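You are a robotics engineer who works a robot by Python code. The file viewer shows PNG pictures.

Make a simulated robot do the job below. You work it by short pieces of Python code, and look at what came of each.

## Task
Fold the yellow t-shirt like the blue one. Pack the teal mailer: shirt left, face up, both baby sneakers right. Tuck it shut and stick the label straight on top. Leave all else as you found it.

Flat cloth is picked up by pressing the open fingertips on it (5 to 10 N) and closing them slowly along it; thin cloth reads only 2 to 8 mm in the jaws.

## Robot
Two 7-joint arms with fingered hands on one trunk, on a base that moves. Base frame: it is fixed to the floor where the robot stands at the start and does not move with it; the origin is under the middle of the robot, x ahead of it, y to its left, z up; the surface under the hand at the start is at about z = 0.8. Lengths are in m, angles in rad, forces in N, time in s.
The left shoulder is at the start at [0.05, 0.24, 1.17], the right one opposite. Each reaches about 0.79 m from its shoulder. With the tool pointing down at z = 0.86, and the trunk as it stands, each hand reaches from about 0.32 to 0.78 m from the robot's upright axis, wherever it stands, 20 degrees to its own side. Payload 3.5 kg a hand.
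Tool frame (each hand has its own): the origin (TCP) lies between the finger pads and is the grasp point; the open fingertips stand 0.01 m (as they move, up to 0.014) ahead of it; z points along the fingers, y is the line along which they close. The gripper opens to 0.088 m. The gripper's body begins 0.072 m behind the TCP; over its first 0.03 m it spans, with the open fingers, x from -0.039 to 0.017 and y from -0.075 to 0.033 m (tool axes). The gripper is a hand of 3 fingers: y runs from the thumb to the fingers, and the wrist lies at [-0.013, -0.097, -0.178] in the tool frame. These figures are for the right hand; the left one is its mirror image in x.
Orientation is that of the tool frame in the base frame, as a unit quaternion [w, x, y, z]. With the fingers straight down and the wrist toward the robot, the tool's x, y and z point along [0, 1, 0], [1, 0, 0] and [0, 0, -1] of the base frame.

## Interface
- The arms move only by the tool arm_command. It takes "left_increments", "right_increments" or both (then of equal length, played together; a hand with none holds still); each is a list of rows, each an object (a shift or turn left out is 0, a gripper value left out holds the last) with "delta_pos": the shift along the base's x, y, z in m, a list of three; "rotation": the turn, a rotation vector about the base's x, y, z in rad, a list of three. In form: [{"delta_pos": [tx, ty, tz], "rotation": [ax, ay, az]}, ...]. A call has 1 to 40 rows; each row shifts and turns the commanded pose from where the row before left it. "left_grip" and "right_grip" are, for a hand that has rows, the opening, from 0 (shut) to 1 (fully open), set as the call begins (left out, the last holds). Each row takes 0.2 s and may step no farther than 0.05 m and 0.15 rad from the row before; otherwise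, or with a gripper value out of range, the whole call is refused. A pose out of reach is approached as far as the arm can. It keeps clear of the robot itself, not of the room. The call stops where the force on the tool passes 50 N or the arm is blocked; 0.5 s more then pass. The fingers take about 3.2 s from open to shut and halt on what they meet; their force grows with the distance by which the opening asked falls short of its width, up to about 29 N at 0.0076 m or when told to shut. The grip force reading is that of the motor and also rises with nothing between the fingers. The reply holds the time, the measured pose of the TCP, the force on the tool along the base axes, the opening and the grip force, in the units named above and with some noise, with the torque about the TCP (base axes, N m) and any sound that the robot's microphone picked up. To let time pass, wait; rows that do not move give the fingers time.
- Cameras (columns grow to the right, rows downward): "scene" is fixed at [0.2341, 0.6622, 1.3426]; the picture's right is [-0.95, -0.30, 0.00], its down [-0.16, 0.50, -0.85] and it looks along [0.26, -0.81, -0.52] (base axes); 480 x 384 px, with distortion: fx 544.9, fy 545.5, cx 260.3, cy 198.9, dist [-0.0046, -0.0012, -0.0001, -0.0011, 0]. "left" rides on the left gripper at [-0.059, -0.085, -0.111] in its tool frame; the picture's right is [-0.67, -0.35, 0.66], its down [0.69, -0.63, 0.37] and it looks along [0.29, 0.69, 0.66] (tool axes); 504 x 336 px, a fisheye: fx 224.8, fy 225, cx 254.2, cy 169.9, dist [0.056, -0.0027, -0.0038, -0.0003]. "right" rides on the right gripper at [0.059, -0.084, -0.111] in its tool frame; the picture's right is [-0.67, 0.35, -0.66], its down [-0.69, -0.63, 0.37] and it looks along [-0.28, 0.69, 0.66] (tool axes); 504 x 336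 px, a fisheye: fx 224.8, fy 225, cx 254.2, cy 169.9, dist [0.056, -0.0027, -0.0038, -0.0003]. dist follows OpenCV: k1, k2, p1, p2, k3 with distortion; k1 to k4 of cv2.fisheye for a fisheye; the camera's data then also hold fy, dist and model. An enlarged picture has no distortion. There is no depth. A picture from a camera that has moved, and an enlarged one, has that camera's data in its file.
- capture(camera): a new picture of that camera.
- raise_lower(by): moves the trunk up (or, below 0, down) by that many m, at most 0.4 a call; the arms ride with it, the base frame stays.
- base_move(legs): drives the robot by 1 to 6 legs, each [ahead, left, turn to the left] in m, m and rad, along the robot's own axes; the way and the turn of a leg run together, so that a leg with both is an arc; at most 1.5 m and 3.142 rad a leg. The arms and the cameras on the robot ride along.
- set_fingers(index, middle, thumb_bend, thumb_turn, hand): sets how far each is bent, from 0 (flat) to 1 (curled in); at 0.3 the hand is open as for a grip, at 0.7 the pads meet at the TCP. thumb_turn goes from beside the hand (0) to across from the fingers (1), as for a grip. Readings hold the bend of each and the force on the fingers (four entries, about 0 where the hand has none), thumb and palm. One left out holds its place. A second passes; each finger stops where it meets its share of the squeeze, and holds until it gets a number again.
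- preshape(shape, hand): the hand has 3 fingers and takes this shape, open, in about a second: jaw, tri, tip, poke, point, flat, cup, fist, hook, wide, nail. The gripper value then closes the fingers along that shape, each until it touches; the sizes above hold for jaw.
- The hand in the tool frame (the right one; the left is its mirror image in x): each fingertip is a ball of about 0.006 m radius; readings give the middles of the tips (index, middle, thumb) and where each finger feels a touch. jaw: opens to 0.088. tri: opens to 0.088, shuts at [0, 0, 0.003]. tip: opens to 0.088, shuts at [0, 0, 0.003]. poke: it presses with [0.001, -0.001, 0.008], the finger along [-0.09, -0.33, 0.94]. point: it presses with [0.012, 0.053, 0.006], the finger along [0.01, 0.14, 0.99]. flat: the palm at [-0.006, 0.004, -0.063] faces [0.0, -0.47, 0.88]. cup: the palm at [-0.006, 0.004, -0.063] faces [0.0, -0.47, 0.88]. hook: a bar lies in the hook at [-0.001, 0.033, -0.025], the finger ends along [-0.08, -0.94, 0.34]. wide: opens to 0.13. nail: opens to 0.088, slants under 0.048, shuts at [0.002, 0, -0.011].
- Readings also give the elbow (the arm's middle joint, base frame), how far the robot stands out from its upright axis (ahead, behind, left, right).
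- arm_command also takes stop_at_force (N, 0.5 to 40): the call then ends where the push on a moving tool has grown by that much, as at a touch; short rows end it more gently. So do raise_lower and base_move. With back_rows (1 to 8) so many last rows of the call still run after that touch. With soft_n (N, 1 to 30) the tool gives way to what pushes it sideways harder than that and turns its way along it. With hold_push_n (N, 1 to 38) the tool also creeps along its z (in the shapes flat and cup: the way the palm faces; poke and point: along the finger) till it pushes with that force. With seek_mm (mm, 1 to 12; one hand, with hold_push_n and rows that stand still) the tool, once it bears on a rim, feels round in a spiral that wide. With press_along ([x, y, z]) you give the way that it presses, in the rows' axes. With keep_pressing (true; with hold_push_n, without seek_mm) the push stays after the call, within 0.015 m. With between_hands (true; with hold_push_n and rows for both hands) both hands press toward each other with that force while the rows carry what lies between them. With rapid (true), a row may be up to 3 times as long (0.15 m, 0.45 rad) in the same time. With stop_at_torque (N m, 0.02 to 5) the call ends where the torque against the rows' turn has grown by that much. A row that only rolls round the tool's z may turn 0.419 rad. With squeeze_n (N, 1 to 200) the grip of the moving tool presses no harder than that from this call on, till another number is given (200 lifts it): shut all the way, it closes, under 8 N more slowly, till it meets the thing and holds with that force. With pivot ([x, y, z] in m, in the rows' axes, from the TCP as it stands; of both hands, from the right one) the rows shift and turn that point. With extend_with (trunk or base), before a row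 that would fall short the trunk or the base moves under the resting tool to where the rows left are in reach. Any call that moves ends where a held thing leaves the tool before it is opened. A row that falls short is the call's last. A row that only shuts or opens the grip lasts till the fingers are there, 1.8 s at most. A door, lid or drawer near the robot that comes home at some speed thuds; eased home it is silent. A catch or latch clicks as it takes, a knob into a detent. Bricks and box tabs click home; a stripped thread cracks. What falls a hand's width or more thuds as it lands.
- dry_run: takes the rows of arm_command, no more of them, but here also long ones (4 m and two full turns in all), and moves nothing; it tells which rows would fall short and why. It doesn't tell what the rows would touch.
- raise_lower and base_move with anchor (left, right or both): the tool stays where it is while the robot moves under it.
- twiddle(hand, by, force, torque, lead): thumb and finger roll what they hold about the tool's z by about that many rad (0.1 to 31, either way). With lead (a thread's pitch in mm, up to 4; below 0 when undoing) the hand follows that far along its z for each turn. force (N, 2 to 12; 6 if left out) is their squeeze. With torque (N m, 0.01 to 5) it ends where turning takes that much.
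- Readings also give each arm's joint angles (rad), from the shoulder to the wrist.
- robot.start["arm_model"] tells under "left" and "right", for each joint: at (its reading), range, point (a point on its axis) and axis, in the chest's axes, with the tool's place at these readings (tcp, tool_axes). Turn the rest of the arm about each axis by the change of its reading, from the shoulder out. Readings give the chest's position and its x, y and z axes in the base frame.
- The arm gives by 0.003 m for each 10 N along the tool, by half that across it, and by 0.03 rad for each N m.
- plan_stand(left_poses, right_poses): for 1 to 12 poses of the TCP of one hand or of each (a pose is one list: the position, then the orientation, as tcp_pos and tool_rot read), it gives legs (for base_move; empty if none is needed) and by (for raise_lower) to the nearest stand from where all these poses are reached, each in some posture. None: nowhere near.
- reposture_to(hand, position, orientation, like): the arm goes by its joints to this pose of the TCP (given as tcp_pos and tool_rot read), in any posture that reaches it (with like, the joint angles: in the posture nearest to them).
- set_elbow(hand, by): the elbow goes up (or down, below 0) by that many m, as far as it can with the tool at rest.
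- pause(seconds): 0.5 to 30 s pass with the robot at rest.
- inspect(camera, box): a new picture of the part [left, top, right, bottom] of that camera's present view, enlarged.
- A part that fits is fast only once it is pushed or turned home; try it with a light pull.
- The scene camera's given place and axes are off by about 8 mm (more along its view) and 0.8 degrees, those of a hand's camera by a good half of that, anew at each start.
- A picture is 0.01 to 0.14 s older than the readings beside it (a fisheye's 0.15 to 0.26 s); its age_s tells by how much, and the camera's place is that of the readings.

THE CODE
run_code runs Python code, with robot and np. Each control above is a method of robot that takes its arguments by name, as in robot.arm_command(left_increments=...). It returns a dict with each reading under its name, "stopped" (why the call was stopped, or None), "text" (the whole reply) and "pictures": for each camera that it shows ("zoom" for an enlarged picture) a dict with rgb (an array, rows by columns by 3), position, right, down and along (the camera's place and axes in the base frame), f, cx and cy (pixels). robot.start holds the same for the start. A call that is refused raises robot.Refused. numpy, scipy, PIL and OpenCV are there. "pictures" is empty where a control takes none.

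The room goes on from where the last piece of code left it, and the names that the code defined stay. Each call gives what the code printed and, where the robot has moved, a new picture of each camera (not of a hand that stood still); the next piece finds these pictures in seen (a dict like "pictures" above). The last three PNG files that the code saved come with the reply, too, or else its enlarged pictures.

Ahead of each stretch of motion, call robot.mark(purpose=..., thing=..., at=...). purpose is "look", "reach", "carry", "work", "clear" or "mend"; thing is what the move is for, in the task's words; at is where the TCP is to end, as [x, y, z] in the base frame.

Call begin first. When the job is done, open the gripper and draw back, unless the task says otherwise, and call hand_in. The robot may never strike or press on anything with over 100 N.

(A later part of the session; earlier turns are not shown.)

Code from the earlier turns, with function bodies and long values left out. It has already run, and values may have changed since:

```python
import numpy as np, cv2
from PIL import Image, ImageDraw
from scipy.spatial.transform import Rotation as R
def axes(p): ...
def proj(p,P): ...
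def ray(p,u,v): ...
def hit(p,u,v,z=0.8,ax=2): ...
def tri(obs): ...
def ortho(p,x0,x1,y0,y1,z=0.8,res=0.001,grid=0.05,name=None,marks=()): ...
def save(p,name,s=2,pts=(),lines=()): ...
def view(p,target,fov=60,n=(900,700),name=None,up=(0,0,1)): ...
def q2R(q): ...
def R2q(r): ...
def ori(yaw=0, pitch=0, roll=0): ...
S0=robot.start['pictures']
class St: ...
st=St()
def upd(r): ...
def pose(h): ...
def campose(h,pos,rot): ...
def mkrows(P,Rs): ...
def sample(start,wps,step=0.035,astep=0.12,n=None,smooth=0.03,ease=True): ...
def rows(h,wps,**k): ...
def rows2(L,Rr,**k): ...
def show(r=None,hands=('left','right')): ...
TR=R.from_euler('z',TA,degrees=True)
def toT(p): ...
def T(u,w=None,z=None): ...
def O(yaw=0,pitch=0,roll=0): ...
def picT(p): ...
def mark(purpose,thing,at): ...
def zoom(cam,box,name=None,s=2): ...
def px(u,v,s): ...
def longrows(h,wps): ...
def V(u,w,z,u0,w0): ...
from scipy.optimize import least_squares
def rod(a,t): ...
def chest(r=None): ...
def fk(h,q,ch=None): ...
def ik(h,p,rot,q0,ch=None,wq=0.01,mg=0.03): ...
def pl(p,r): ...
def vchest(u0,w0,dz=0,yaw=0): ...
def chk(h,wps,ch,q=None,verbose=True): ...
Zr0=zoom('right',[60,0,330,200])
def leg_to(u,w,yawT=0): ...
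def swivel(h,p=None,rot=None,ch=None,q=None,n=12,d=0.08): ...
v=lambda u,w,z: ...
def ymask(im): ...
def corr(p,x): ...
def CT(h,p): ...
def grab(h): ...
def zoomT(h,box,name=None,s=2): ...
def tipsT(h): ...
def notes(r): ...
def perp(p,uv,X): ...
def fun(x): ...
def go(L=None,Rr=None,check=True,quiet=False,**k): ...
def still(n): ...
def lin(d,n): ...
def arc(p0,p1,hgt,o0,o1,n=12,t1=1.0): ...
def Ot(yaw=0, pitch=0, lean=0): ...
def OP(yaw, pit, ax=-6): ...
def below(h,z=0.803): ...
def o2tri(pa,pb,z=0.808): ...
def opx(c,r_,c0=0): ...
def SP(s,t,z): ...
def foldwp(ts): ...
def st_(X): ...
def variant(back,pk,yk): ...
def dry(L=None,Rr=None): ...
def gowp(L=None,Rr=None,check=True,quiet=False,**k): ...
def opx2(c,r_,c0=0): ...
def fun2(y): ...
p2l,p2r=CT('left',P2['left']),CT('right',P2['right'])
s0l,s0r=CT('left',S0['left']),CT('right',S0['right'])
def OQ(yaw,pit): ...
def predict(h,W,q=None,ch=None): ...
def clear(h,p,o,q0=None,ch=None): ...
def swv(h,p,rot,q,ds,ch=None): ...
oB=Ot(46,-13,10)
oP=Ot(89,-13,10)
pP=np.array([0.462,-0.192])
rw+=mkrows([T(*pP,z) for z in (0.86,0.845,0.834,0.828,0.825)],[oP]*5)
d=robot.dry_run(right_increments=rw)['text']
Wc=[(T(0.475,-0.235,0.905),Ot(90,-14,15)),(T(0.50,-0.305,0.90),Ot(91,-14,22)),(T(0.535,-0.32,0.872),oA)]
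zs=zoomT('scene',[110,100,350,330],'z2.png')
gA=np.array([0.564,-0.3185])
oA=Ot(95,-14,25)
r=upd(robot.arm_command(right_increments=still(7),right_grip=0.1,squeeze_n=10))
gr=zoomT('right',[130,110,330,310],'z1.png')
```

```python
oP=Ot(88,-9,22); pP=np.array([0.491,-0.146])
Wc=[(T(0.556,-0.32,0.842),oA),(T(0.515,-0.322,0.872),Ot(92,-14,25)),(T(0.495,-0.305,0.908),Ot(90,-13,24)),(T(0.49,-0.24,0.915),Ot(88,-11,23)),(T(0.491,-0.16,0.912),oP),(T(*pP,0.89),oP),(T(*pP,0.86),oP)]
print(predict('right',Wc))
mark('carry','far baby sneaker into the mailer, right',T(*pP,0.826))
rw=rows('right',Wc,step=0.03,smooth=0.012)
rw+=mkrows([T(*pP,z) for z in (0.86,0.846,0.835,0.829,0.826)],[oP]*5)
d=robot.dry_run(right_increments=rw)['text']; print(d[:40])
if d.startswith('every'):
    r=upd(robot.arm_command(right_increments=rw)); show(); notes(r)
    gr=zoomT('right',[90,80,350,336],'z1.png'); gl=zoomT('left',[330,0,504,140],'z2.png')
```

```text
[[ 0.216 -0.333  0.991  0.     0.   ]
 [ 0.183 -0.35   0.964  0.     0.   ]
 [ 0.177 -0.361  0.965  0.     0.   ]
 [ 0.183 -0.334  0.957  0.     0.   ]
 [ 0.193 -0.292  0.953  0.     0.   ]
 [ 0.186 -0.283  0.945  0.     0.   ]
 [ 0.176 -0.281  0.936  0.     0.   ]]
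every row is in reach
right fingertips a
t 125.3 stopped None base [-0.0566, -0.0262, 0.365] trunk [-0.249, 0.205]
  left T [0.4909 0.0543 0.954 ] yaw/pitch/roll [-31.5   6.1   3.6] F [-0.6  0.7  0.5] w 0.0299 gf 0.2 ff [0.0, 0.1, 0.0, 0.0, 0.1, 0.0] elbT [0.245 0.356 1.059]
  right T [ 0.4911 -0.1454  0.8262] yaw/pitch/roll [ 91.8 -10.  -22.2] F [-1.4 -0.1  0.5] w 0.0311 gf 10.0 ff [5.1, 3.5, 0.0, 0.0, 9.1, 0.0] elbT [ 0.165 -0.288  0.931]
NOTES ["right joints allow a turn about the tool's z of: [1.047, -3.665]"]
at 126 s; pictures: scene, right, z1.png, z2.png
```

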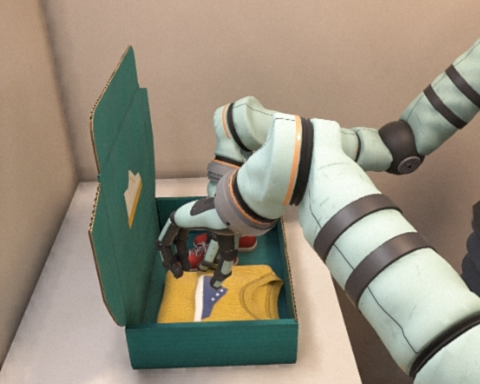

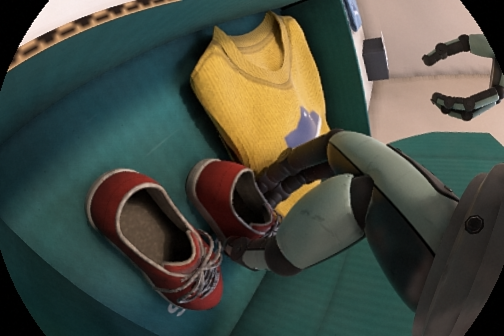

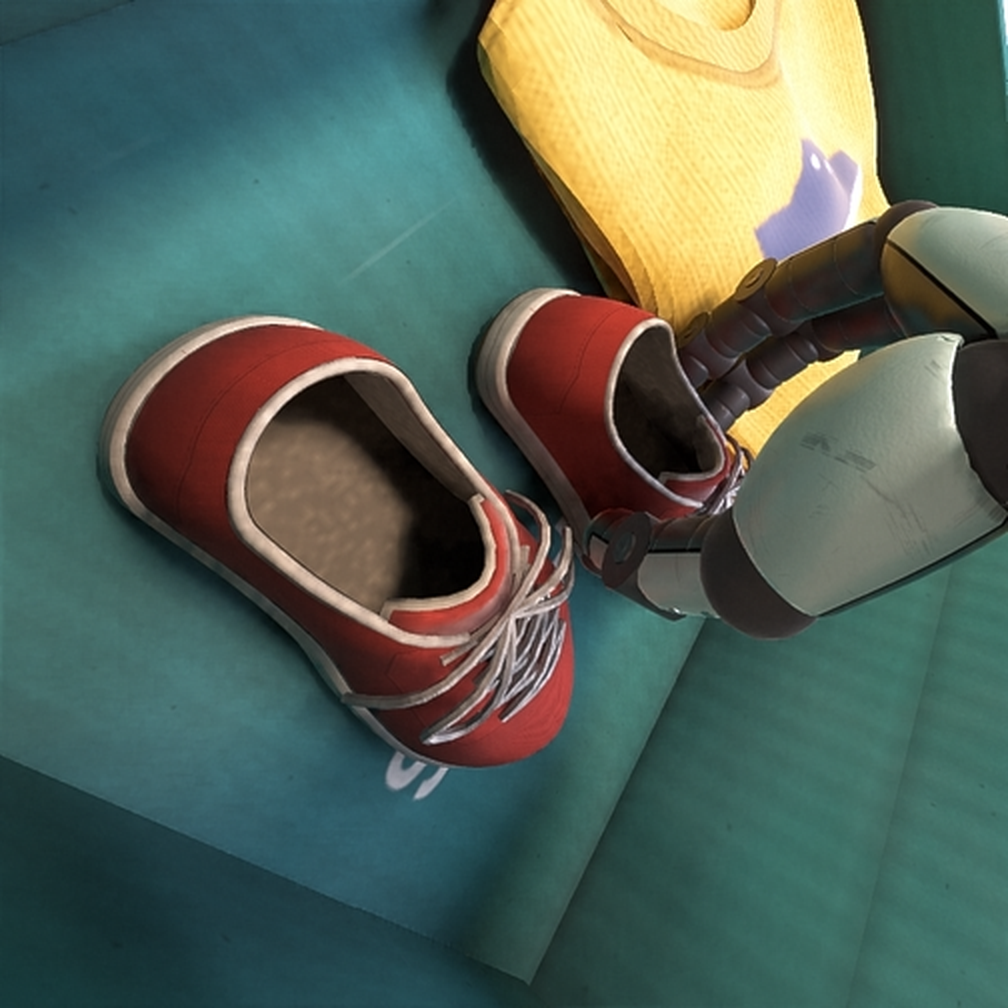

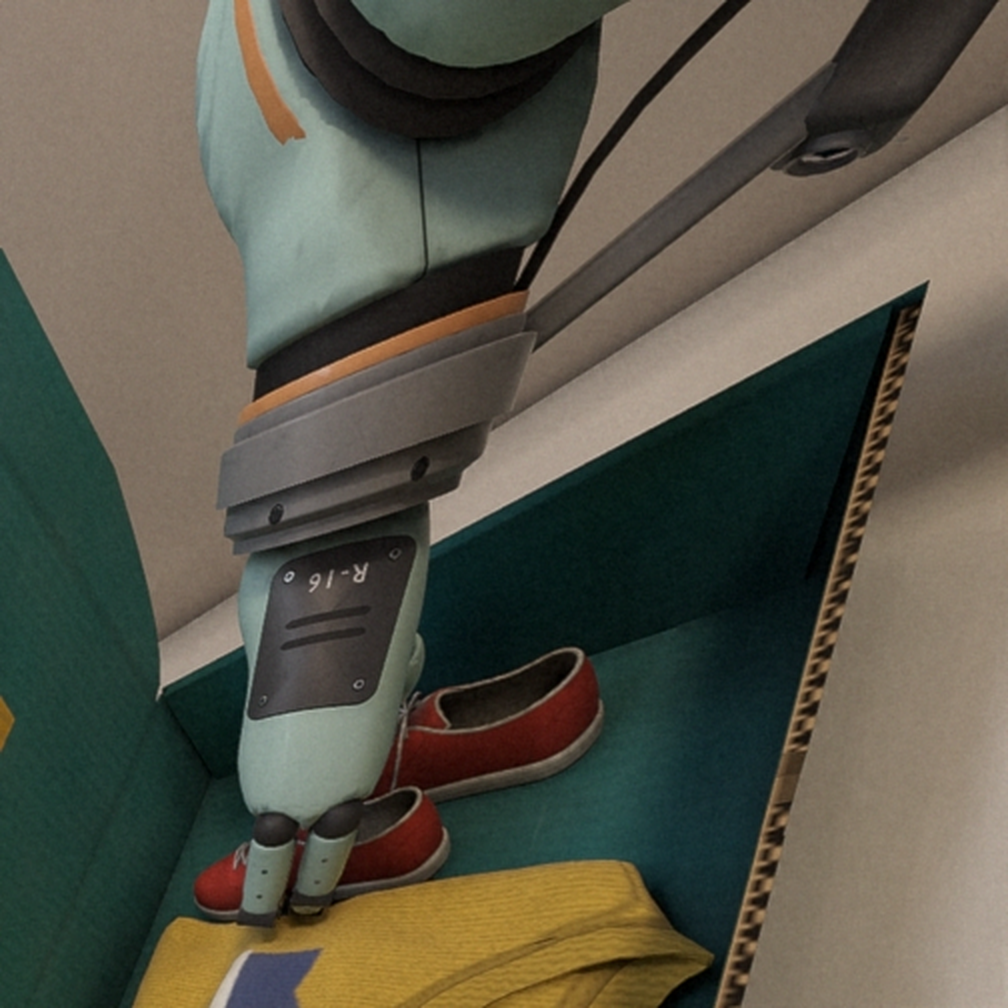

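```python
mark('clear','far baby sneaker',T(0.47,-0.2,0.98))
W=[(T(0.491,-0.1455,0.8262),oP),(T(0.491,-0.1455,0.827),oP),(T(0.491,-0.1455,0.83),oP),(T(0.490,-0.1455,0.841),oP),(T(0.488,-0.146,0.862),oP),(T(0.485,-0.15,0.888),Ot(85,-8,20)),(T(0.48,-0.162,0.915),Ot(70,-4,15)),(T(0.476,-0.178,0.942),Ot(52,1,10)),(T(0.473,-0.192,0.965),Ot(35,6,5)),(T(0.472,-0.2,0.98),Ot(22,10,0))]
print(predict('right',W)[-3:])
gowp(None,W,right_grip=0.34)
gl=grab('left'); gr=grab('right'); save(gr,'r.png',2)
zl=zoomT('left',[20,0,360,230]); zr=zoomT('right',[0,40,260,336],'z1.png')
zs=zoomT('scene',[60,20,260,350],'z2.png')
```

```text
[[ 0.179 -0.305  0.944  0.     0.   ]
 [ 0.171 -0.3    0.937  0.     0.   ]
 [ 0.164 -0.291  0.93   0.     0.   ]]
t 130.0 stopped None base [-0.0566, -0.0262, 0.365] trunk [-0.249, 0.205]
  left T [0.4908 0.0543 0.9541] yaw/pitch/roll [-31.5   6.1   3.6] F [-0.7  0.7  0.6] w 0.0299 gf 0.0 ff [0.0, 0.0, 0.0, 0.1, 0.0, 0.0] elbT [0.245 0.356 1.059]
  right T [ 0.4717 -0.1998  0.98  ] yaw/pitch/roll [22.1 10.3  0.6] F [ 0.3 -0.1 -0.2] w 0.0439 gf 0.1 ff [0.0, 0.1, 0.1, 0.1, 0.0, 0.0] elbT [ 0.162 -0.296  0.931]
NOTES ["right joints allow a turn about the tool's z of: [1.396, -4.712]"]
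at 130 s; pictures: scene, right, r.png, z1.png, z2.png
```

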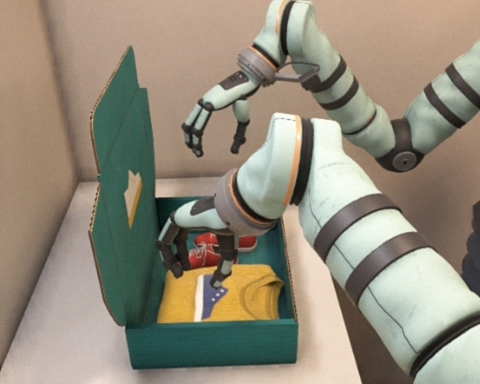

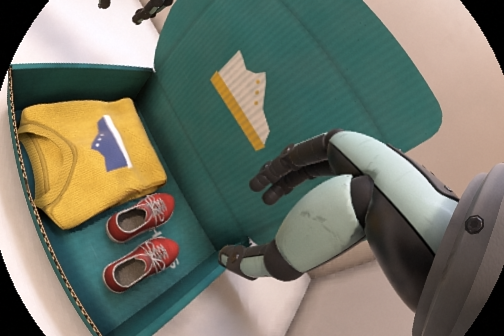

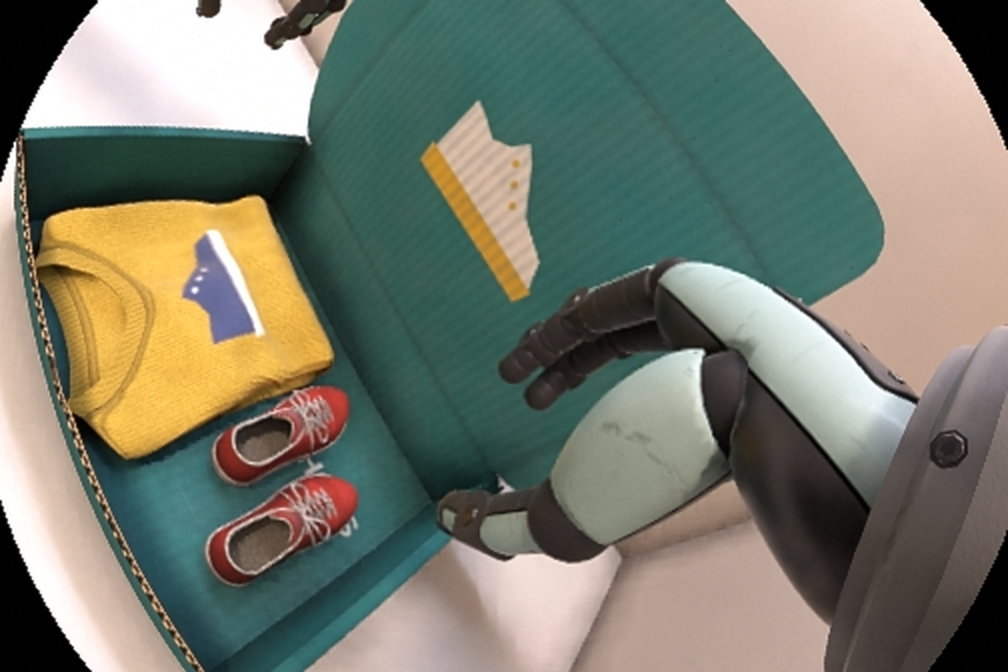

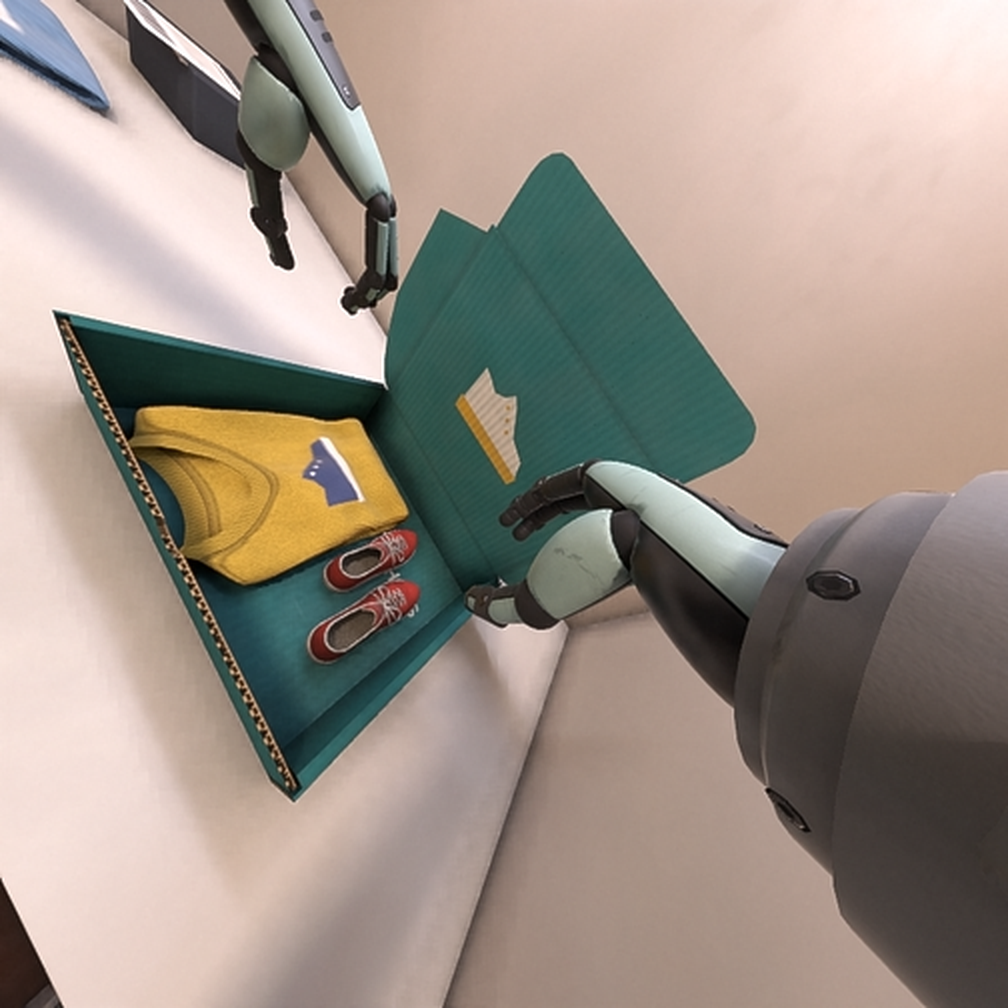

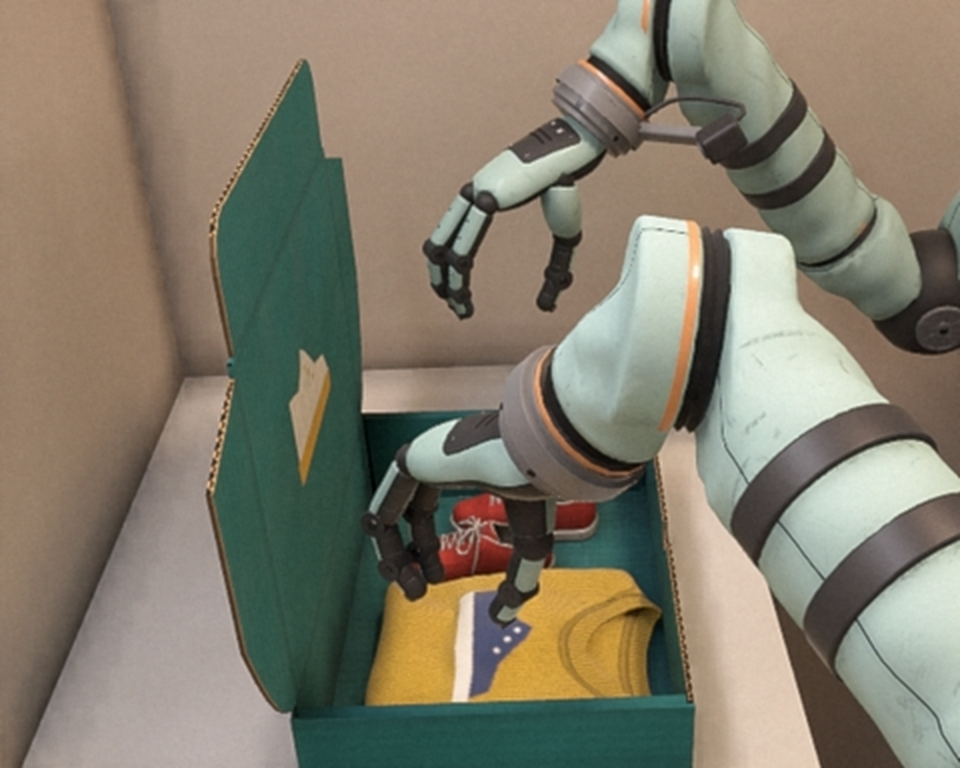

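```python
def planeview(p,o,ex,ey,x0,x1,y0,y1,res=0.0005,grid=0.02):
    xs=np.arange(x0,x1,res); ys=np.arange(y1,y0,-res); X,Y=np.meshgrid(xs,ys)
    P=np.asarray(o)+X[...,None]*np.asarray(ex)+Y[...,None]*np.asarray(ey); uv=proj(p,P).astype(np.float32)
    im=cv2.remap(np.ascontiguousarray(p['rgb']),uv[...,0],uv[...,1],cv2.INTER_CUBIC); ov=im.copy()
    for x in np.arange(np.ceil(x0/grid)*grid,x1,grid): c=int(round((x-x0)/res)); cv2.line(ov,(c,0),(c,im.shape[0]),(255,255,255),1)
    for y in np.arange(np.ceil(y0/grid)*grid,y1,grid): c=int(round((y1-y)/res)); cv2.line(ov,(0,c),(im.shape[1],c),(255,255,255),1)
    im=cv2.addWeighted(im,0.8,ov,0.2,0)
    for x in np.arange(np.ceil(x0/grid)*grid,x1,grid): cv2.putText(im,'%d'%round(x*1e3),(int((x-x0)/res)+2,12),0,0.35,(255,0,0),1,cv2.LINE_AA)
    for y in np.arange(np.ceil(y0/grid)*grid,y1,grid): cv2.putText(im,'%d'%round(y*1e3),(2,int((y1-y)/res)-2),0,0.35,(255,0,0),1,cv2.LINE_AA)
    return im
zr0=CT('right',Zr0)
o=np.array([0.5738,-0.1005,0.871]); ex=np.array([0.004,-1,0]); ez=np.array([0,0,1.])
ims=[planeview(p,o,ex,ez,0.06,0.22,-0.02,0.29,res=0.0004) for p in (zr0,p2l)]+[planeview(s0l,o,ex,ez,-0.22,-0.06,-0.02,0.29,res=0.0004)]
Image.fromarray(np.hstack(ims)).save('o1.png')
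```

```text
at 130 s; pictures: o1.png
```

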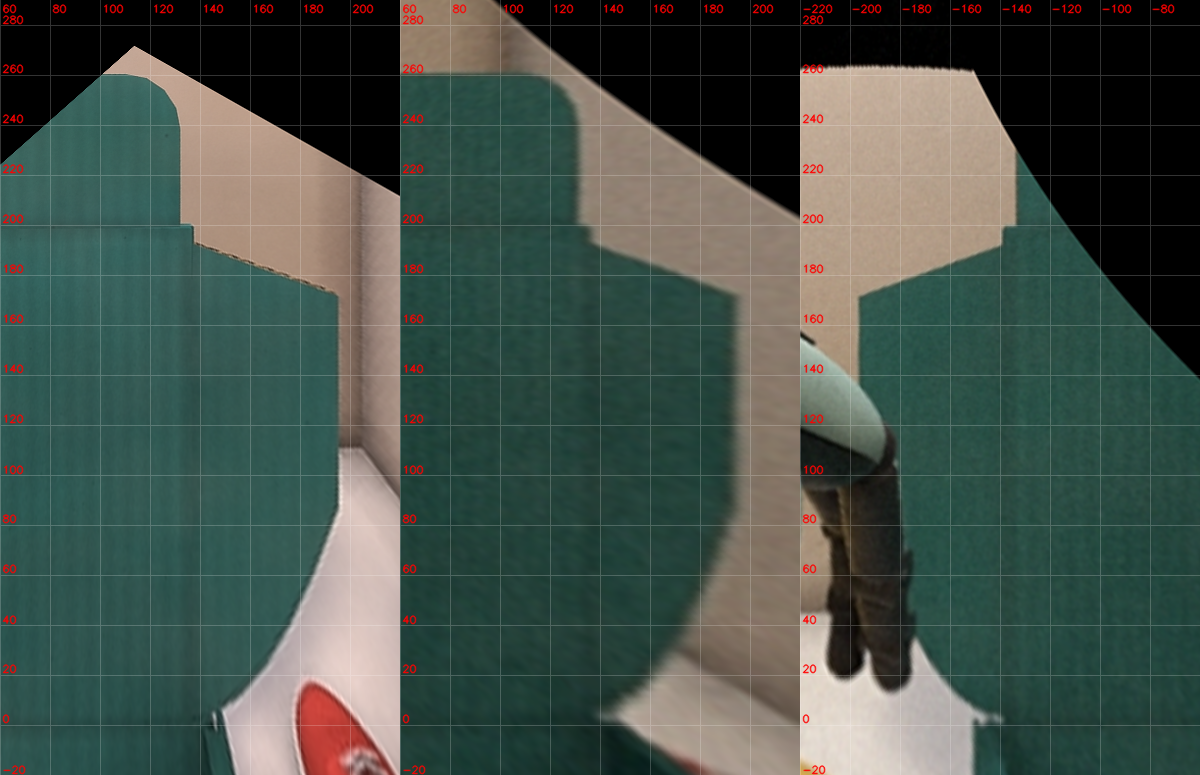

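```python
lib5=r'''
BOX=dict(u=0.5778,w=-0.1005,yaw=-1.25,th=-2.0,fl=0.0,fr=0.0,ps=0.0)
HZ=0.871; LL=0.199; HW=0.136
def bframe(B=None):
    B=B or BOX; a=np.radians(B['yaw']); eu=np.array([np.cos(a),np.sin(a),0]); ew=np.array([-np.sin(a),np.cos(a),0]); return np.array([B['u'],B['w'],HZ]),eu,ew,np.array([0,0,1.])
def bp(a,x,z,B=None):
    # a: toward the robot from the hinge, x: left of the middle, z: above the rim
    o,eu,ew,ez=bframe(B); return o-a*eu+x*ew+z*ez
def lidax(B=None):
    B=B or BOX; o,eu,ew,ez=bframe(B); t=np.radians(B['th']); er=np.cos(t)*ez-np.sin(t)*eu; ed=-np.cos(t)*eu-np.sin(t)*ez; return o,er,ew,ed
def lp(r,x,d,B=None):
    o,er,ew,ed=lidax(B); return o+r*er+x*ew+d*ed
def dustp(side,r,d,B=None,off=0.0):
    B=B or BOX; f=np.radians(B['fl' if side>0 else 'fr'])
    return lp(r,side*(HW+d*np.cos(f)+off*np.sin(f)),d*np.sin(f)-off*np.cos(f),B)
def tuckp(h,x,B=None,off=0.0):
    B=B or BOX; f=np.radians(B['ps']); return lp(LL+h*np.cos(f)+off*np.sin(f),x,h*np.sin(f)-off*np.cos(f),B)
DUST=[(0.003,0.003),(0.007,0.014),(0.02,0.028),(0.04,0.040),(0.06,0.049),(0.085,0.060),(0.172,0.060),(0.193,0.0)]
TUCK=[(0,0.1325),(0.04,0.1325),(0.051,0.129),(0.058,0.121),(0.061,0.11)]
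def wire(B=None):
    L=[[bp(a,x,z,B) for a,x in ((0,.149),(0.204,.149),(0.204,-.149),(0,-.149),(0,.149))] for z in (0,-0.07)]
    L+=[[bp(0.2,.139,0,B),bp(0,.139,0,B)],[bp(0.2,-.139,0,B),bp(0,-.139,0,B)]]
    L+=[[lp(0,HW,0,B),lp(LL,HW,0,B),lp(LL,-HW,0,B),lp(0,-HW,0,B)]]
    for s in (1,-1): L.append([dustp(s,r,d,B) for r,d in DUST])
    L.append([tuckp(h,x,B) for h,x in TUCK]+[tuckp(h,-x,B) for h,x in TUCK[::-1]])
    return L
def fitbox(obs,keys,B=None):
    B=dict(B or BOX)
    def f(x):
        b=dict(B); b.update(zip(keys,x)); out=[]
        for p,uv,fn in obs:
            X=fn(b); d=ray(p,*uv); e=X-p['position']; out+=list(e-d*(e@d))
        return np.array(out)*1e3
    s=least_squares(f,[B[k] for k in keys],x_scale=[0.001 if k in 'uw' else 0.3 for k in keys]); B.update(zip(keys,[float(v) for v in s.x]))
    print({k:round(v,4) for k,v in B.items()},'res mm',np.round(np.linalg.norm(s.fun.reshape(-1,3),axis=1),1)); return B
'''
open('lib5.py','w').write(lib5); exec(lib5)
ob=[(zr,px(53,311,2),lambda b:bp(0.204,.149,0,b)),(zr,px(296,801,2),lambda b:bp(0.204,-.149,0,b)),(zr,px(441,209,2),lambda b:dustp(1,0.172,0.06,b)),(zr,px(493,226,2),lambda b:lp(LL,0.1375,0,b)),(zr,px(455,402,2),lambda b:lp(0.0773,0.0535,0,b)),
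    (zs,px(207,492,2),lambda b:dustp(1,0.172,0.06,b)),(zs,px(343,158,2),lambda b:dustp(-1,0.172,0.06,b)),(zs,px(694,704,2),lambda b:bp(0.204,.149,0,b)),(zs,px(292,714,2),lambda b:bp(-0.001,.149,0,b)),(zs,px(304,485,2),lambda b:lp(0.0773,0.0535,0,b))]
BOX=fitbox(ob,['u','w','yaw','th','fl','fr'])
save(zs,'z1.png',2,lines=wire()); save(zr,'z2.png',2,lines=wire())
```

```text
{'u': 0.5781, 'w': -0.1017, 'yaw': -1.7458, 'th': -1.5242, 'fl': 0.3032, 'fr': 0.376, 'ps': 0.0} res mm [2.9 1.1 3.4 3.2 2.8 1.3 0.9 1.2 1.7 2.1]
at 130 s; pictures: z1.png, z2.png
```

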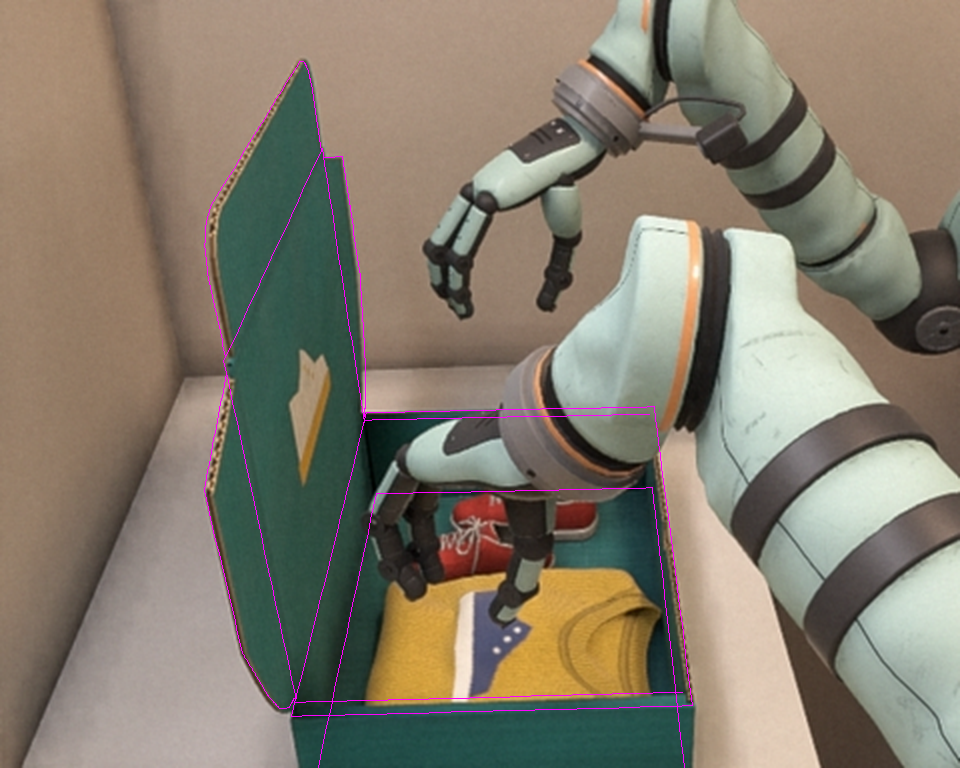

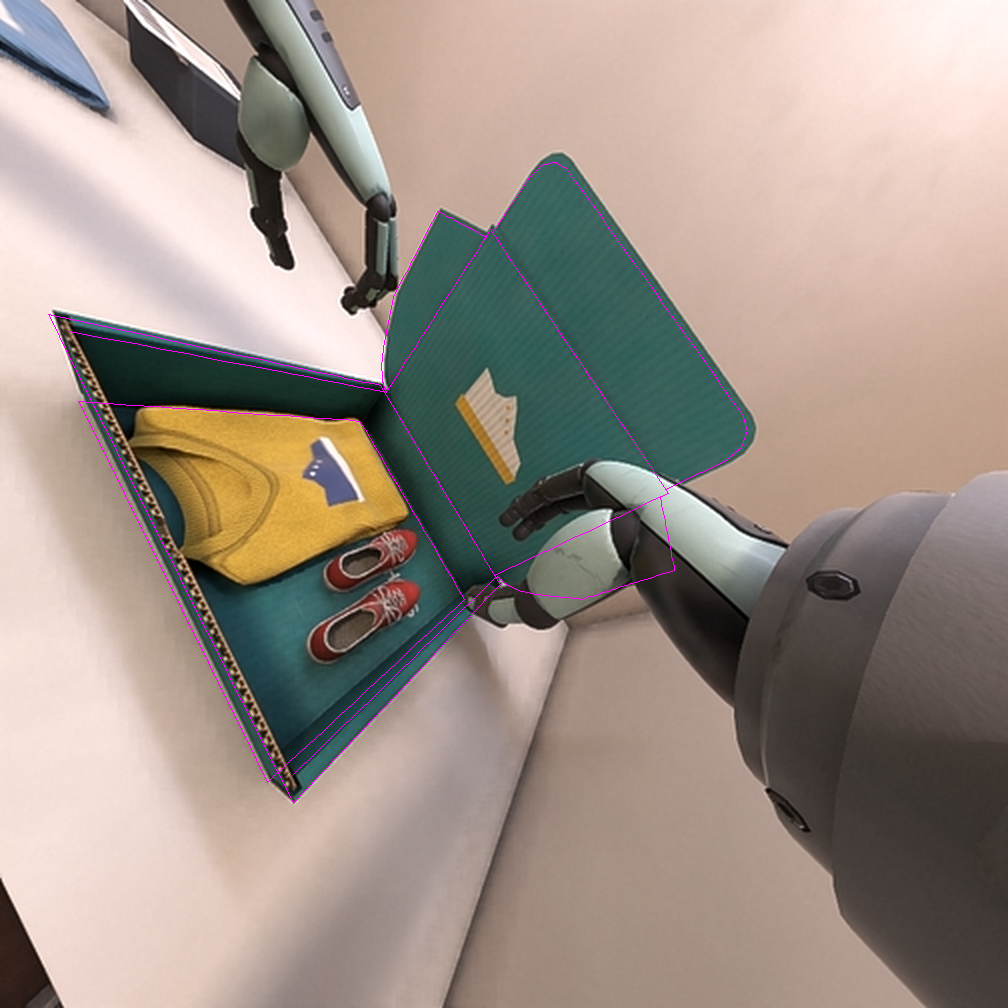

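```python
def intool(h,p,uv,x,pr=None):
    P,Rr_=pr or pose(h); Pt=toT(P); M=(TR.inv()*Rr_).as_matrix()
    o=M.T@(p['position']-Pt); d=M.T@ray(p,*uv); return np.round(o+d*(x-o[0])/d[0],4)
print('left, opening .030')
for n,uv,x in [('mtip',(410,585),0.009),('mDIP',(390,563),0.016),('mPIP',(372,522),0.019),('mMCP',(403,458),0.016),('ttip',(505,612),0),('tIP',(520,588),0.006),('tMCP',(531,545),0.0),('tbase',(533,503),0),('ring',(565,420),0.0125)]: print(n,intool('left',zs,px(*uv,2),x))
print('right, opening .044')
for n,uv,x in [('itip',(464,308),0.005),('iDIP',(456,296),0.012),('iPIP',(461,262),0.014),('iMCP',(484,203),0.012),('mMCP',(468,191),-0.014),('ttip',(546,300),0),('tIP',(556,280),0.006),('tMCP',(566,240),0),('tbase',(560,190),0),('ring',(597,108),-0.0125),('cam',(720,135),0.062)]: print(n,intool('right',zs,px(*uv,2),x))
s0s=CT('scene',S0['scene']); pr=(np.array(robot.start['right_tcp_pos']),q2R(robot.start['right_tool_rot']))
print('right, open')
for n,uv,x in [('itip',(357,198),0.005),('iDIP',(360,183),0.012),('iPIP',(362,152),0.014),('iMCP',(377,117),0.012),('ttip',(478,208),0),('tIP',(469,190),0.006),('tMCP',(456,156),0),('tbase',(438,110),0)]: print(n,intool('right',s0s,px(*uv,2),x,pr))
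z1=zoomT('scene',[170,20,300,160],'z1.png')
```

```text
left, opening .030
mtip [0.009  0.0236 0.0029]
mDIP [ 0.016   0.0306 -0.0114]
mPIP [ 0.019   0.0393 -0.0329]
mMCP [ 0.016   0.026  -0.0721]
ttip [ 0.     -0.0239  0.002 ]
tIP [ 0.006  -0.0334 -0.021 ]
tMCP [ 0.     -0.0335 -0.0417]
tbase [ 0.     -0.0322 -0.0641]
ring [ 0.0125 -0.0489 -0.1195]
right, opening .044
itip [0.005  0.0281 0.0016]
iDIP [ 0.012   0.0371 -0.0096]
iPIP [ 0.014   0.0371 -0.0325]
iMCP [ 0.012   0.0258 -0.0688]
mMCP [-0.014   0.0261 -0.0675]
ttip [ 0.     -0.0299  0.0002]
tIP [ 0.006  -0.0319 -0.016 ]
tMCP [ 0.     -0.0379 -0.0406]
tbase [ 0.     -0.0287 -0.0733]
ring [-0.0125 -0.0523 -0.1219]
cam [ 0.062  -0.0963 -0.128 ]
right, open
itip [ 0.005   0.0473 -0.0004]
iDIP [ 0.012   0.0401 -0.016 ]
iPIP [ 0.014   0.0352 -0.0417]
iMCP [ 0.012   0.0215 -0.0692]
ttip [ 0.     -0.0519 -0.0014]
tIP [ 0.006  -0.0472 -0.0175]
tMCP [ 0.     -0.0354 -0.0409]
tbase [ 0.     -0.0226 -0.0747]
at 130 s; pictures: z1.png
```

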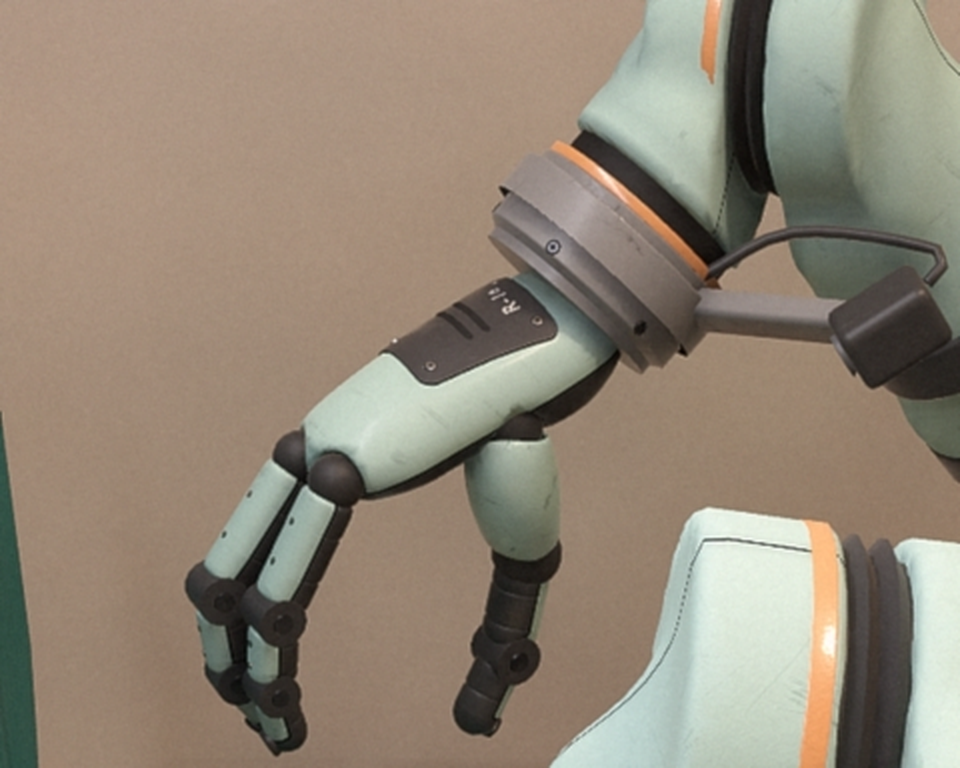

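```python
lib6=r'''
from matplotlib.path import Path as MPath
'''
def handpts(h,s):
    f=lambda a,b,c,d:np.array([np.interp(s,[0.006,0.021,0.028,0.05],[a[k],b[k],c[k],d[k]]) for k in (0,1)])
    DIP=f((.018,-.007),(.030,-.010),(.035,-.011),(.045,-.015)); PIP=f((.030,-.030),(.038,-.033),(.038,-.034),(.037,-.039))
    IP=f((-.018,-.013),(-.031,-.017),(-.034,-.017),(-.047,-.018)); TM=f((-.027,-.038),(-.034,-.041),(-.036,-.041),(-.036,-.041))
    C={}
    for n,xs in (('index',(.005,.0055,.0065,.008)),('middle',(-.009,-.010,-.012,-.015))):
        C[n+'tip']=[((xs[0],s,.003),.006)]
        C[n]=[((xs[1],*DIP),.0075),((xs[2],*PIP),.008),((xs[3],.024,-.070),.009)]
    C['thumbtip']=[((0,-s,.002),.0065)]
    C['thumb']=[((0,*IP),.008),((0,*TM),.009),((0,-.028,-.062),.013),((0,-.026,-.08),.012)]
    C['palm1']=[((.006,.018,-.076),.012),((.003,-.04,-.11),.014)]; C['palm2']=[((-.013,.018,-.076),.012),((-.026,-.04,-.11),.014)]
    C['ring']=[((-.0125,-.052,-.12),.036),((-.0125,-.085,-.165),.04)]; C['cam']=[((.02,-.07,-.12),.008),((.062,-.094,-.122),.02)]
    out={}
    for n,ch in C.items():
        P=np.array([[*p,r_] for p,r_ in ch],float)
        if len(P)>1: P=np.vstack([np.linspace(P[i],P[i+1],5) for i in range(len(P)-1)])
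        if h=='left': P[:,0]*=-1
        out[n]=P
    return out
def polydist(P,V):
    V=np.array(V); n=np.cross(V[1]-V[0],V[-1]-V[0]); n/=np.linalg.norm(n); best=np.full(len(P),9.); sg=[]
    for a,b in zip(V,np.roll(V,-1,0)):
        e=b-a; t=np.clip((P-a)@e/(e@e),0,1); best=np.minimum(best,np.linalg.norm(P-a-t[:,None]*e,axis=1)); sg.append(np.cross(e,P-a)@n>=-1e-9)
    ins=np.all(sg,0); return np.where(ins,np.abs((P-V[0])@n),best)
def panels(B):
    D={'lid':[lp(0,HW,0,B),lp(LL,HW,0,B),lp(LL,-HW,0,B),lp(0,-HW,0,B)],'tuck':[tuckp(h,x,B) for h,x in TUCK]+[tuckp(h,-x,B) for h,x in TUCK[::-1]],
       'dustL':[dustp(1,r_,d,B) for r_,d in DUST],'dustR':[dustp(-1,r_,d,B) for r_,d in DUST],
       'front':[bp(.2025,.149,0,B),bp(.2025,-.149,0,B),bp(.2025,-.149,-.07,B),bp(.2025,.149,-.07,B)]}
    for n,s in (('wallL',1),('wallR',-1)): D[n]=[bp(0,s*.146,0,B),bp(.204,s*.146,0,B),bp(.204,s*.146,-.07,B),bp(0,s*.146,-.07,B)]
    return D
def clearance(h,p,M,s,B,lim=0.006):
    out=[]
    for n,P in handpts(h,s).items():
        W=p+P[:,:3]@M.T
        for k,Vv in panels(B).items():
            c=(polydist(W,Vv)-P[:,3]-0.0015).min()
            if c<lim: out.append('%s/%s %.0f'%(n,k,c*1e3))
        if (W[:,2]-P[:,3]).min()<0.801+lim: out.append('%s/table %.0f'%(n,((W[:,2]-P[:,3]).min()-0.801)*1e3))
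    return out
def lidpose(side,B,rr,x,d,alpha,lean,pitch=0):
    o,er,ew,ed=lidax(B); a=np.radians(alpha)
    y=-np.cos(a)*side*ew+np.sin(a)*ed; z=-er; M=np.array([np.cross(y,z),y,z]).T
    M=M@R.from_euler('x',pitch,degrees=True).inv().as_matrix()@R.from_euler('y',lean*side,degrees=True).as_matrix()
    return lp(rr,side*x,d,B),M
def foldpose(side,B,phi,sep=0.060,rho=0.040,rr=0.160,lean=12,dfin=0.017):
    f=np.radians(phi); th=np.array([HW+rho*np.cos(f)+0.008*np.sin(f),rho*np.sin(f)-0.008*np.cos(f)])
    al=np.arcsin((dfin-th[1])/sep); c=th+sep/2*np.array([-np.cos(al),np.sin(al)])
    return lidpose(side,B,rr,c[0],c[1],np.degrees(al),lean)
ch=vchest(0.003,-0.004)
print(toT(chest()[0]),toT(ch[0]))
for side,h in ((1,'left'),(-1,'right')):
    q=np.array(st.r[h+'_joint angles'])
    for phi in (-8,0,20,45,70,90,105):
        B=dict(BOX,fl=max(phi,0),fr=max(phi,0)); p,M=foldpose(side,B,phi)
        q,txt=clear(h,p,TR*R.from_matrix(M),q,ch)
        print(h,phi,np.round(p,3),np.round(M[:,2],2),clearance(h,p,M,0.030,B),txt)
```

```text
[-0.05975259 -0.00469867  1.1733    ] [ 0.0101 -0.0029  1.1728]
left -8 [0.585 0.047 1.031] [ 0.15 -0.11 -0.98] ['middletip/lid 1', 'middle/lid 5', 'middle/tuck 3', 'thumbtip/dustL 6', 'thumb/dustL 3', 'palm2/tuck 0'] err 0.000 0.00 q [ 1.38  0.32 -0.33  0.83  2.2  -2.28 -0.72] elbow [0.364 0.237 1.12 ] fore [0.456 0.216 1.133] wrist [0.621 0.142 1.207]
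left 0 [0.582 0.047 1.031] [ 0.16 -0.09 -0.98] ['middletip/lid 1', 'middle/lid 4', 'middle/tuck 4', 'thumbtip/dustL 0', 'thumb/dustL -3', 'palm2/tuck 1'] err 0.000 0.00 q [ 1.33  0.34 -0.33  0.95  2.14 -2.2  -0.63] elbow [0.36  0.249 1.106] fore [0.451 0.224 1.125] wrist [0.608 0.145 1.207]
left 20 [0.575 0.045 1.031] [ 0.18 -0.04 -0.98] ['middletip/lid 0', 'middle/lid 2', 'middle/tuck 5', 'thumbtip/dustL 0', 'thumb/dustL -2', 'palm2/tuck 4'] err 0.000 0.00 q [ 1.23  0.38 -0.33  1.2   1.98 -2.06 -0.4 ] elbow [0.35  0.268 1.08 ] fore [0.436 0.236 1.108] wrist [0.576 0.145 1.208]
left 45 [0.567 0.039 1.031] [ 0.18  0.01 -0.98] ['middletip/lid 0', 'middle/lid 0', 'middle/tuck 3', 'thumbtip/dustL 0', 'thumb/dustL -1'] err 0.000 0.00 q [ 1.16  0.39 -0.35  1.4   1.79 -1.94 -0.12] elbow [0.341 0.278 1.061] fore [0.42  0.238 1.097] wrist [0.541 0.134 1.209]
left 70 [0.56  0.027 1.032] [ 0.17  0.06 -0.98] ['middletip/lid 0', 'middle/lid -1', 'middle/tuck 1', 'thumbtip/dustL 0', 'thumb/dustL 0'] err 0.000 0.00 q [ 1.14  0.38 -0.39  1.52  1.63 -1.9   0.13] elbow [0.338 0.277 1.053] fore [0.411 0.229 1.093] wrist [0.515 0.114 1.209]
left 90 [0.557 0.015 1.032] [ 0.17  0.07 -0.98] ['middletip/lid 1', 'middle/lid -1', 'middle/tuck 1', 'thumbtip/dustL 0', 'thumb/dustL 2'] err 0.000 0.00 q [ 1.14  0.36 -0.42  1.55  1.55 -1.89  0.25] elbow [0.338 0.27  1.052] fore [0.408 0.219 1.093] wrist [0.505 0.097 1.21 ]
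left 105 [0.557 0.005 1.032] [ 0.17  0.08 -0.98] ['middletip/lid 1', 'middle/lid -1', 'middle/tuck 1', 'thumbtip/dustL 0', 'thumb/dustL 3'] err 0.000 0.00 q [ 1.15  0.34 -0.43  1.54  1.53 -1.89  0.27] elbow [0.34  0.263 1.053] fore [0.409 0.21  1.094] wrist [0.503 0.086 1.21 ]
right -8 [ 0.576 -0.25   1.031] [ 0.16  0.1  -0.98] ['middletip/lid 1', 'middle/lid 5', 'middle/tuck 3', 'thumbtip/dustR 6', 'thumb/dustR 3', 'palm2/tuck 0'] err 0.000 0.00 q [ 1.2   0.62 -0.11  0.93  2.59 -2.78 -0.49] elbow [ 0.338 -0.35   1.102] fore [ 0.432 -0.359  1.121] wrist [ 0.606 -0.347  1.207]
right 0 [ 0.573 -0.25   1.031] [ 0.17  0.08 -0.98] ['middletip/lid 1', 'middle/lid 4', 'middle/tuck 4', 'thumbtip/dustR 0', 'thumb/dustR -3', 'palm2/tuck 1'] err 0.000 0.00 q [ 1.15  0.61 -0.05  1.04  2.49 -2.71 -0.43] elbow [ 0.332 -0.353  1.087] fore [ 0.424 -0.362  1.111] wrist [ 0.593 -0.349  1.207]
right 20 [ 0.566 -0.248  1.031] [ 0.18  0.03 -0.98] ['middletip/lid 0', 'middle/lid 2', 'middle/tuck 5', 'thumbtip/dustR 0', 'thumb/dustR -2', 'palm2/tuck 4'] err 0.000 0.00 q [ 1.04  0.58  0.05  1.26  2.29 -2.57 -0.28] elbow [ 0.317 -0.357  1.057] fore [ 0.406 -0.363  1.091] wrist [ 0.561 -0.348  1.208]
right 45 [ 0.558 -0.241  1.031] [ 0.18 -0.03 -0.98] ['middletip/lid 0', 'middle/lid 0', 'middle/tuck 3', 'thumbtip/dustR 0', 'thumb/dustR -1'] err 0.000 0.00 q [ 0.95  0.54  0.1   1.48  2.07 -2.44 -0.09] elbow [ 0.303 -0.355  1.029] fore [ 0.388 -0.357  1.075] wrist [ 0.527 -0.334  1.209]
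right 70 [ 0.553 -0.23   1.032] [ 0.17 -0.07 -0.98] ['middletip/lid 0', 'middle/lid -1', 'middle/tuck 1', 'thumbtip/dustR 0', 'thumb/dustR 0'] err 0.000 0.00 q [ 0.9   0.5   0.09  1.62  1.9  -2.37  0.09] elbow [ 0.295 -0.35   1.014] fore [ 0.376 -0.345  1.065] wrist [ 0.502 -0.313  1.209]
right 90 [ 0.55  -0.217  1.032] [ 0.16 -0.08 -0.98] ['middletip/lid 1', 'middle/lid -1', 'middle/tuck 1', 'thumbtip/dustR 0', 'thumb/dustR 2'] err 0.000 0.00 q [ 0.89  0.48  0.07  1.68  1.82 -2.34  0.18] elbow [ 0.294 -0.344  1.008] fore [ 0.373 -0.335  1.062] wrist [ 0.493 -0.296  1.21 ]
right 105 [ 0.55  -0.207  1.032] [ 0.16 -0.09 -0.98] ['middletip/lid 1', 'middle/lid -1', 'middle/tuck 1', 'thumbtip/dustR 0', 'thumb/dustR 3'] err 0.000 0.00 q [ 0.9   0.46  0.06  1.69  1.79 -2.33  0.2 ] elbow [ 0.296 -0.338  1.007] fore [ 0.374 -0.327  1.061] wrist [ 0.492 -0.284  1.21 ]
at 130 s; pictures: none, as the robot has not moved
```

```python
def TP(pm,du=0): return (T(pm[0]+[du,0,0]),TR*R.from_matrix(pm[1]))
def prepose(side,up=0.028,out=0.010,phi=-8):
    p,M=foldpose(side,BOX,phi,lean=15); o,er,ew,ed=lidax(BOX); return p+up*er+side*out*ew,M
for side,h in ((1,'left'),(-1,'right')):
    p,M=prepose(side); print(np.round(p,3),[clearance(h,p-[k,0,0],M,0.030,BOX) for k in (0,0.015,0.03)])
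DU=0.062
Ls=[TP(prepose(1),-DU-0.015)]+[TP(foldpose(1,BOX,f,lean=14),-DU) for f in (-8,20,45,70,105)]
Rs=[TP(prepose(-1),-DU-0.015)]+[TP(foldpose(-1,BOX,f,lean=14),-DU) for f in (-8,20,45,70,105)]
print(dry(Ls,Rs))
a,b=rows2(Ls[:1],Rs[:1]); print(len(a),robot.dry_run(left_increments=a,right_increments=b)['text'][:300])
P,Rs_=sample(pose('right'),Rs[:1]); print(predict('right',list(zip(P,Rs_)))[::2])
```

```text
[0.586 0.057 1.059] [['middletip/lid 1', 'middletip/dustL 4', 'middle/lid 5', 'middle/tuck 5'], ['thumbtip/dustL 1'], []]
[ 0.577 -0.26   1.059] [['middletip/lid 1', 'middletip/dustR 4', 'middle/lid 5', 'middle/tuck 5'], ['thumbtip/dustR 1'], []]
every row is in reach
16 every row is in reach
left fingertips at the last pose, as now bent (base frame): [[0.448, 0.216, 1.054], [0.462, 0.213, 1.058], [0.461, 0.257, 1.055]]
right fingertips at the last pose, as now bent (base frame): [[0.536, -0.049, 1.055], [0.546, -0.039, 1.058], [0.583, -0.083, 1.056]]
[[ 0.163 -0.296  0.93   0.     0.   ]
 [ 0.172 -0.31   0.94   0.     0.   ]
 [ 0.184 -0.325  0.955  0.     0.   ]
 [ 0.198 -0.338  0.974  0.     0.   ]
 [ 0.212 -0.349  0.995  0.     0.   ]
 [ 0.227 -0.358  1.021  0.     0.   ]
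 [ 0.241 -0.365  1.05   0.     0.   ]
 [ 0.253 -0.369  1.082  0.     0.   ]
 [ 0.262 -0.37   1.111  0.     0.   ]]
at 130 s; pictures: scene
```

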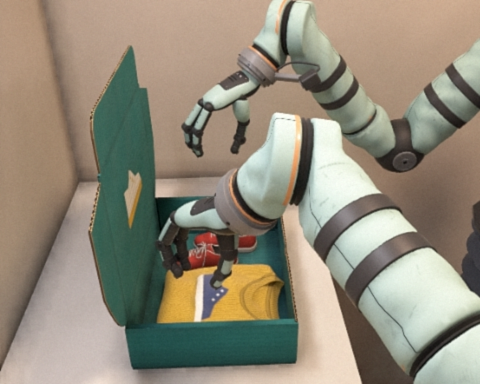

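```python
mark('reach','side flaps of the mailer',TP(prepose(1))[0])
r=upd(robot.base_move(legs=[[0.082,0.058,0]],anchor='both')); show(); notes(r); print(toT([*r['robot x, y, heading'][:2],0]))
def prepose(side,up=0.037,out=0.010,phi=-8):
    p,M=foldpose(side,BOX,phi,lean=15); o,er,ew,ed=lidax(BOX); return p+up*er+side*out*ew,M
Ls=[TP(prepose(1),-0.045),TP(prepose(1),-0.006)]; Rs=[TP(prepose(-1),-0.045),TP(prepose(-1),-0.006)]
P,Rs_=sample(pose('right'),Rs); print(predict('right',list(zip(P,Rs_)))[::2])
print(dry(Ls+[TP(foldpose(1,BOX,f,lean=14)) for f in (-8,20,45,70,105)],Rs+[TP(foldpose(-1,BOX,f,lean=14)) for f in (-8,20,45,70,105)]))
```

```text
t 133.0 stopped None base [-0.0081, 0.0577, 0.363] trunk [-0.249, 0.205]
  left T [0.4917 0.0536 0.9538] yaw/pitch/roll [-31.5   6.1   3.6] F [0.4 0.9 0.2] w 0.0299 gf 0.2 ff [0.0, 0.0, 0.1, 0.0, 0.0, 0.0] elbT [0.332 0.386 1.043]
  right T [ 0.4727 -0.2009  0.9795] yaw/pitch/roll [22.1 10.1  0.5] F [ 0.6 -0.2 -0.5] w 0.0439 gf 0.1 ff [0.0, 0.0, 0.1, 0.1, 0.0, 0.1] elbT [ 0.186 -0.285  0.91 ]
NOTES []
[0.01311583 0.05677037 0.        ]
[[ 0.187 -0.284  0.909  0.     0.   ]
 [ 0.198 -0.298  0.92   0.     0.   ]
 [ 0.214 -0.315  0.937  0.     0.   ]
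 [ 0.231 -0.33   0.958  0.     0.   ]
 [ 0.247 -0.344  0.982  0.     0.   ]
 [ 0.264 -0.356  1.009  0.     0.   ]
 [ 0.279 -0.366  1.041  0.     0.   ]
 [ 0.293 -0.372  1.077  0.     0.   ]
 [ 0.313 -0.368  1.122  0.     0.   ]]
every row is in reach
at 133 s; pictures: scene
```

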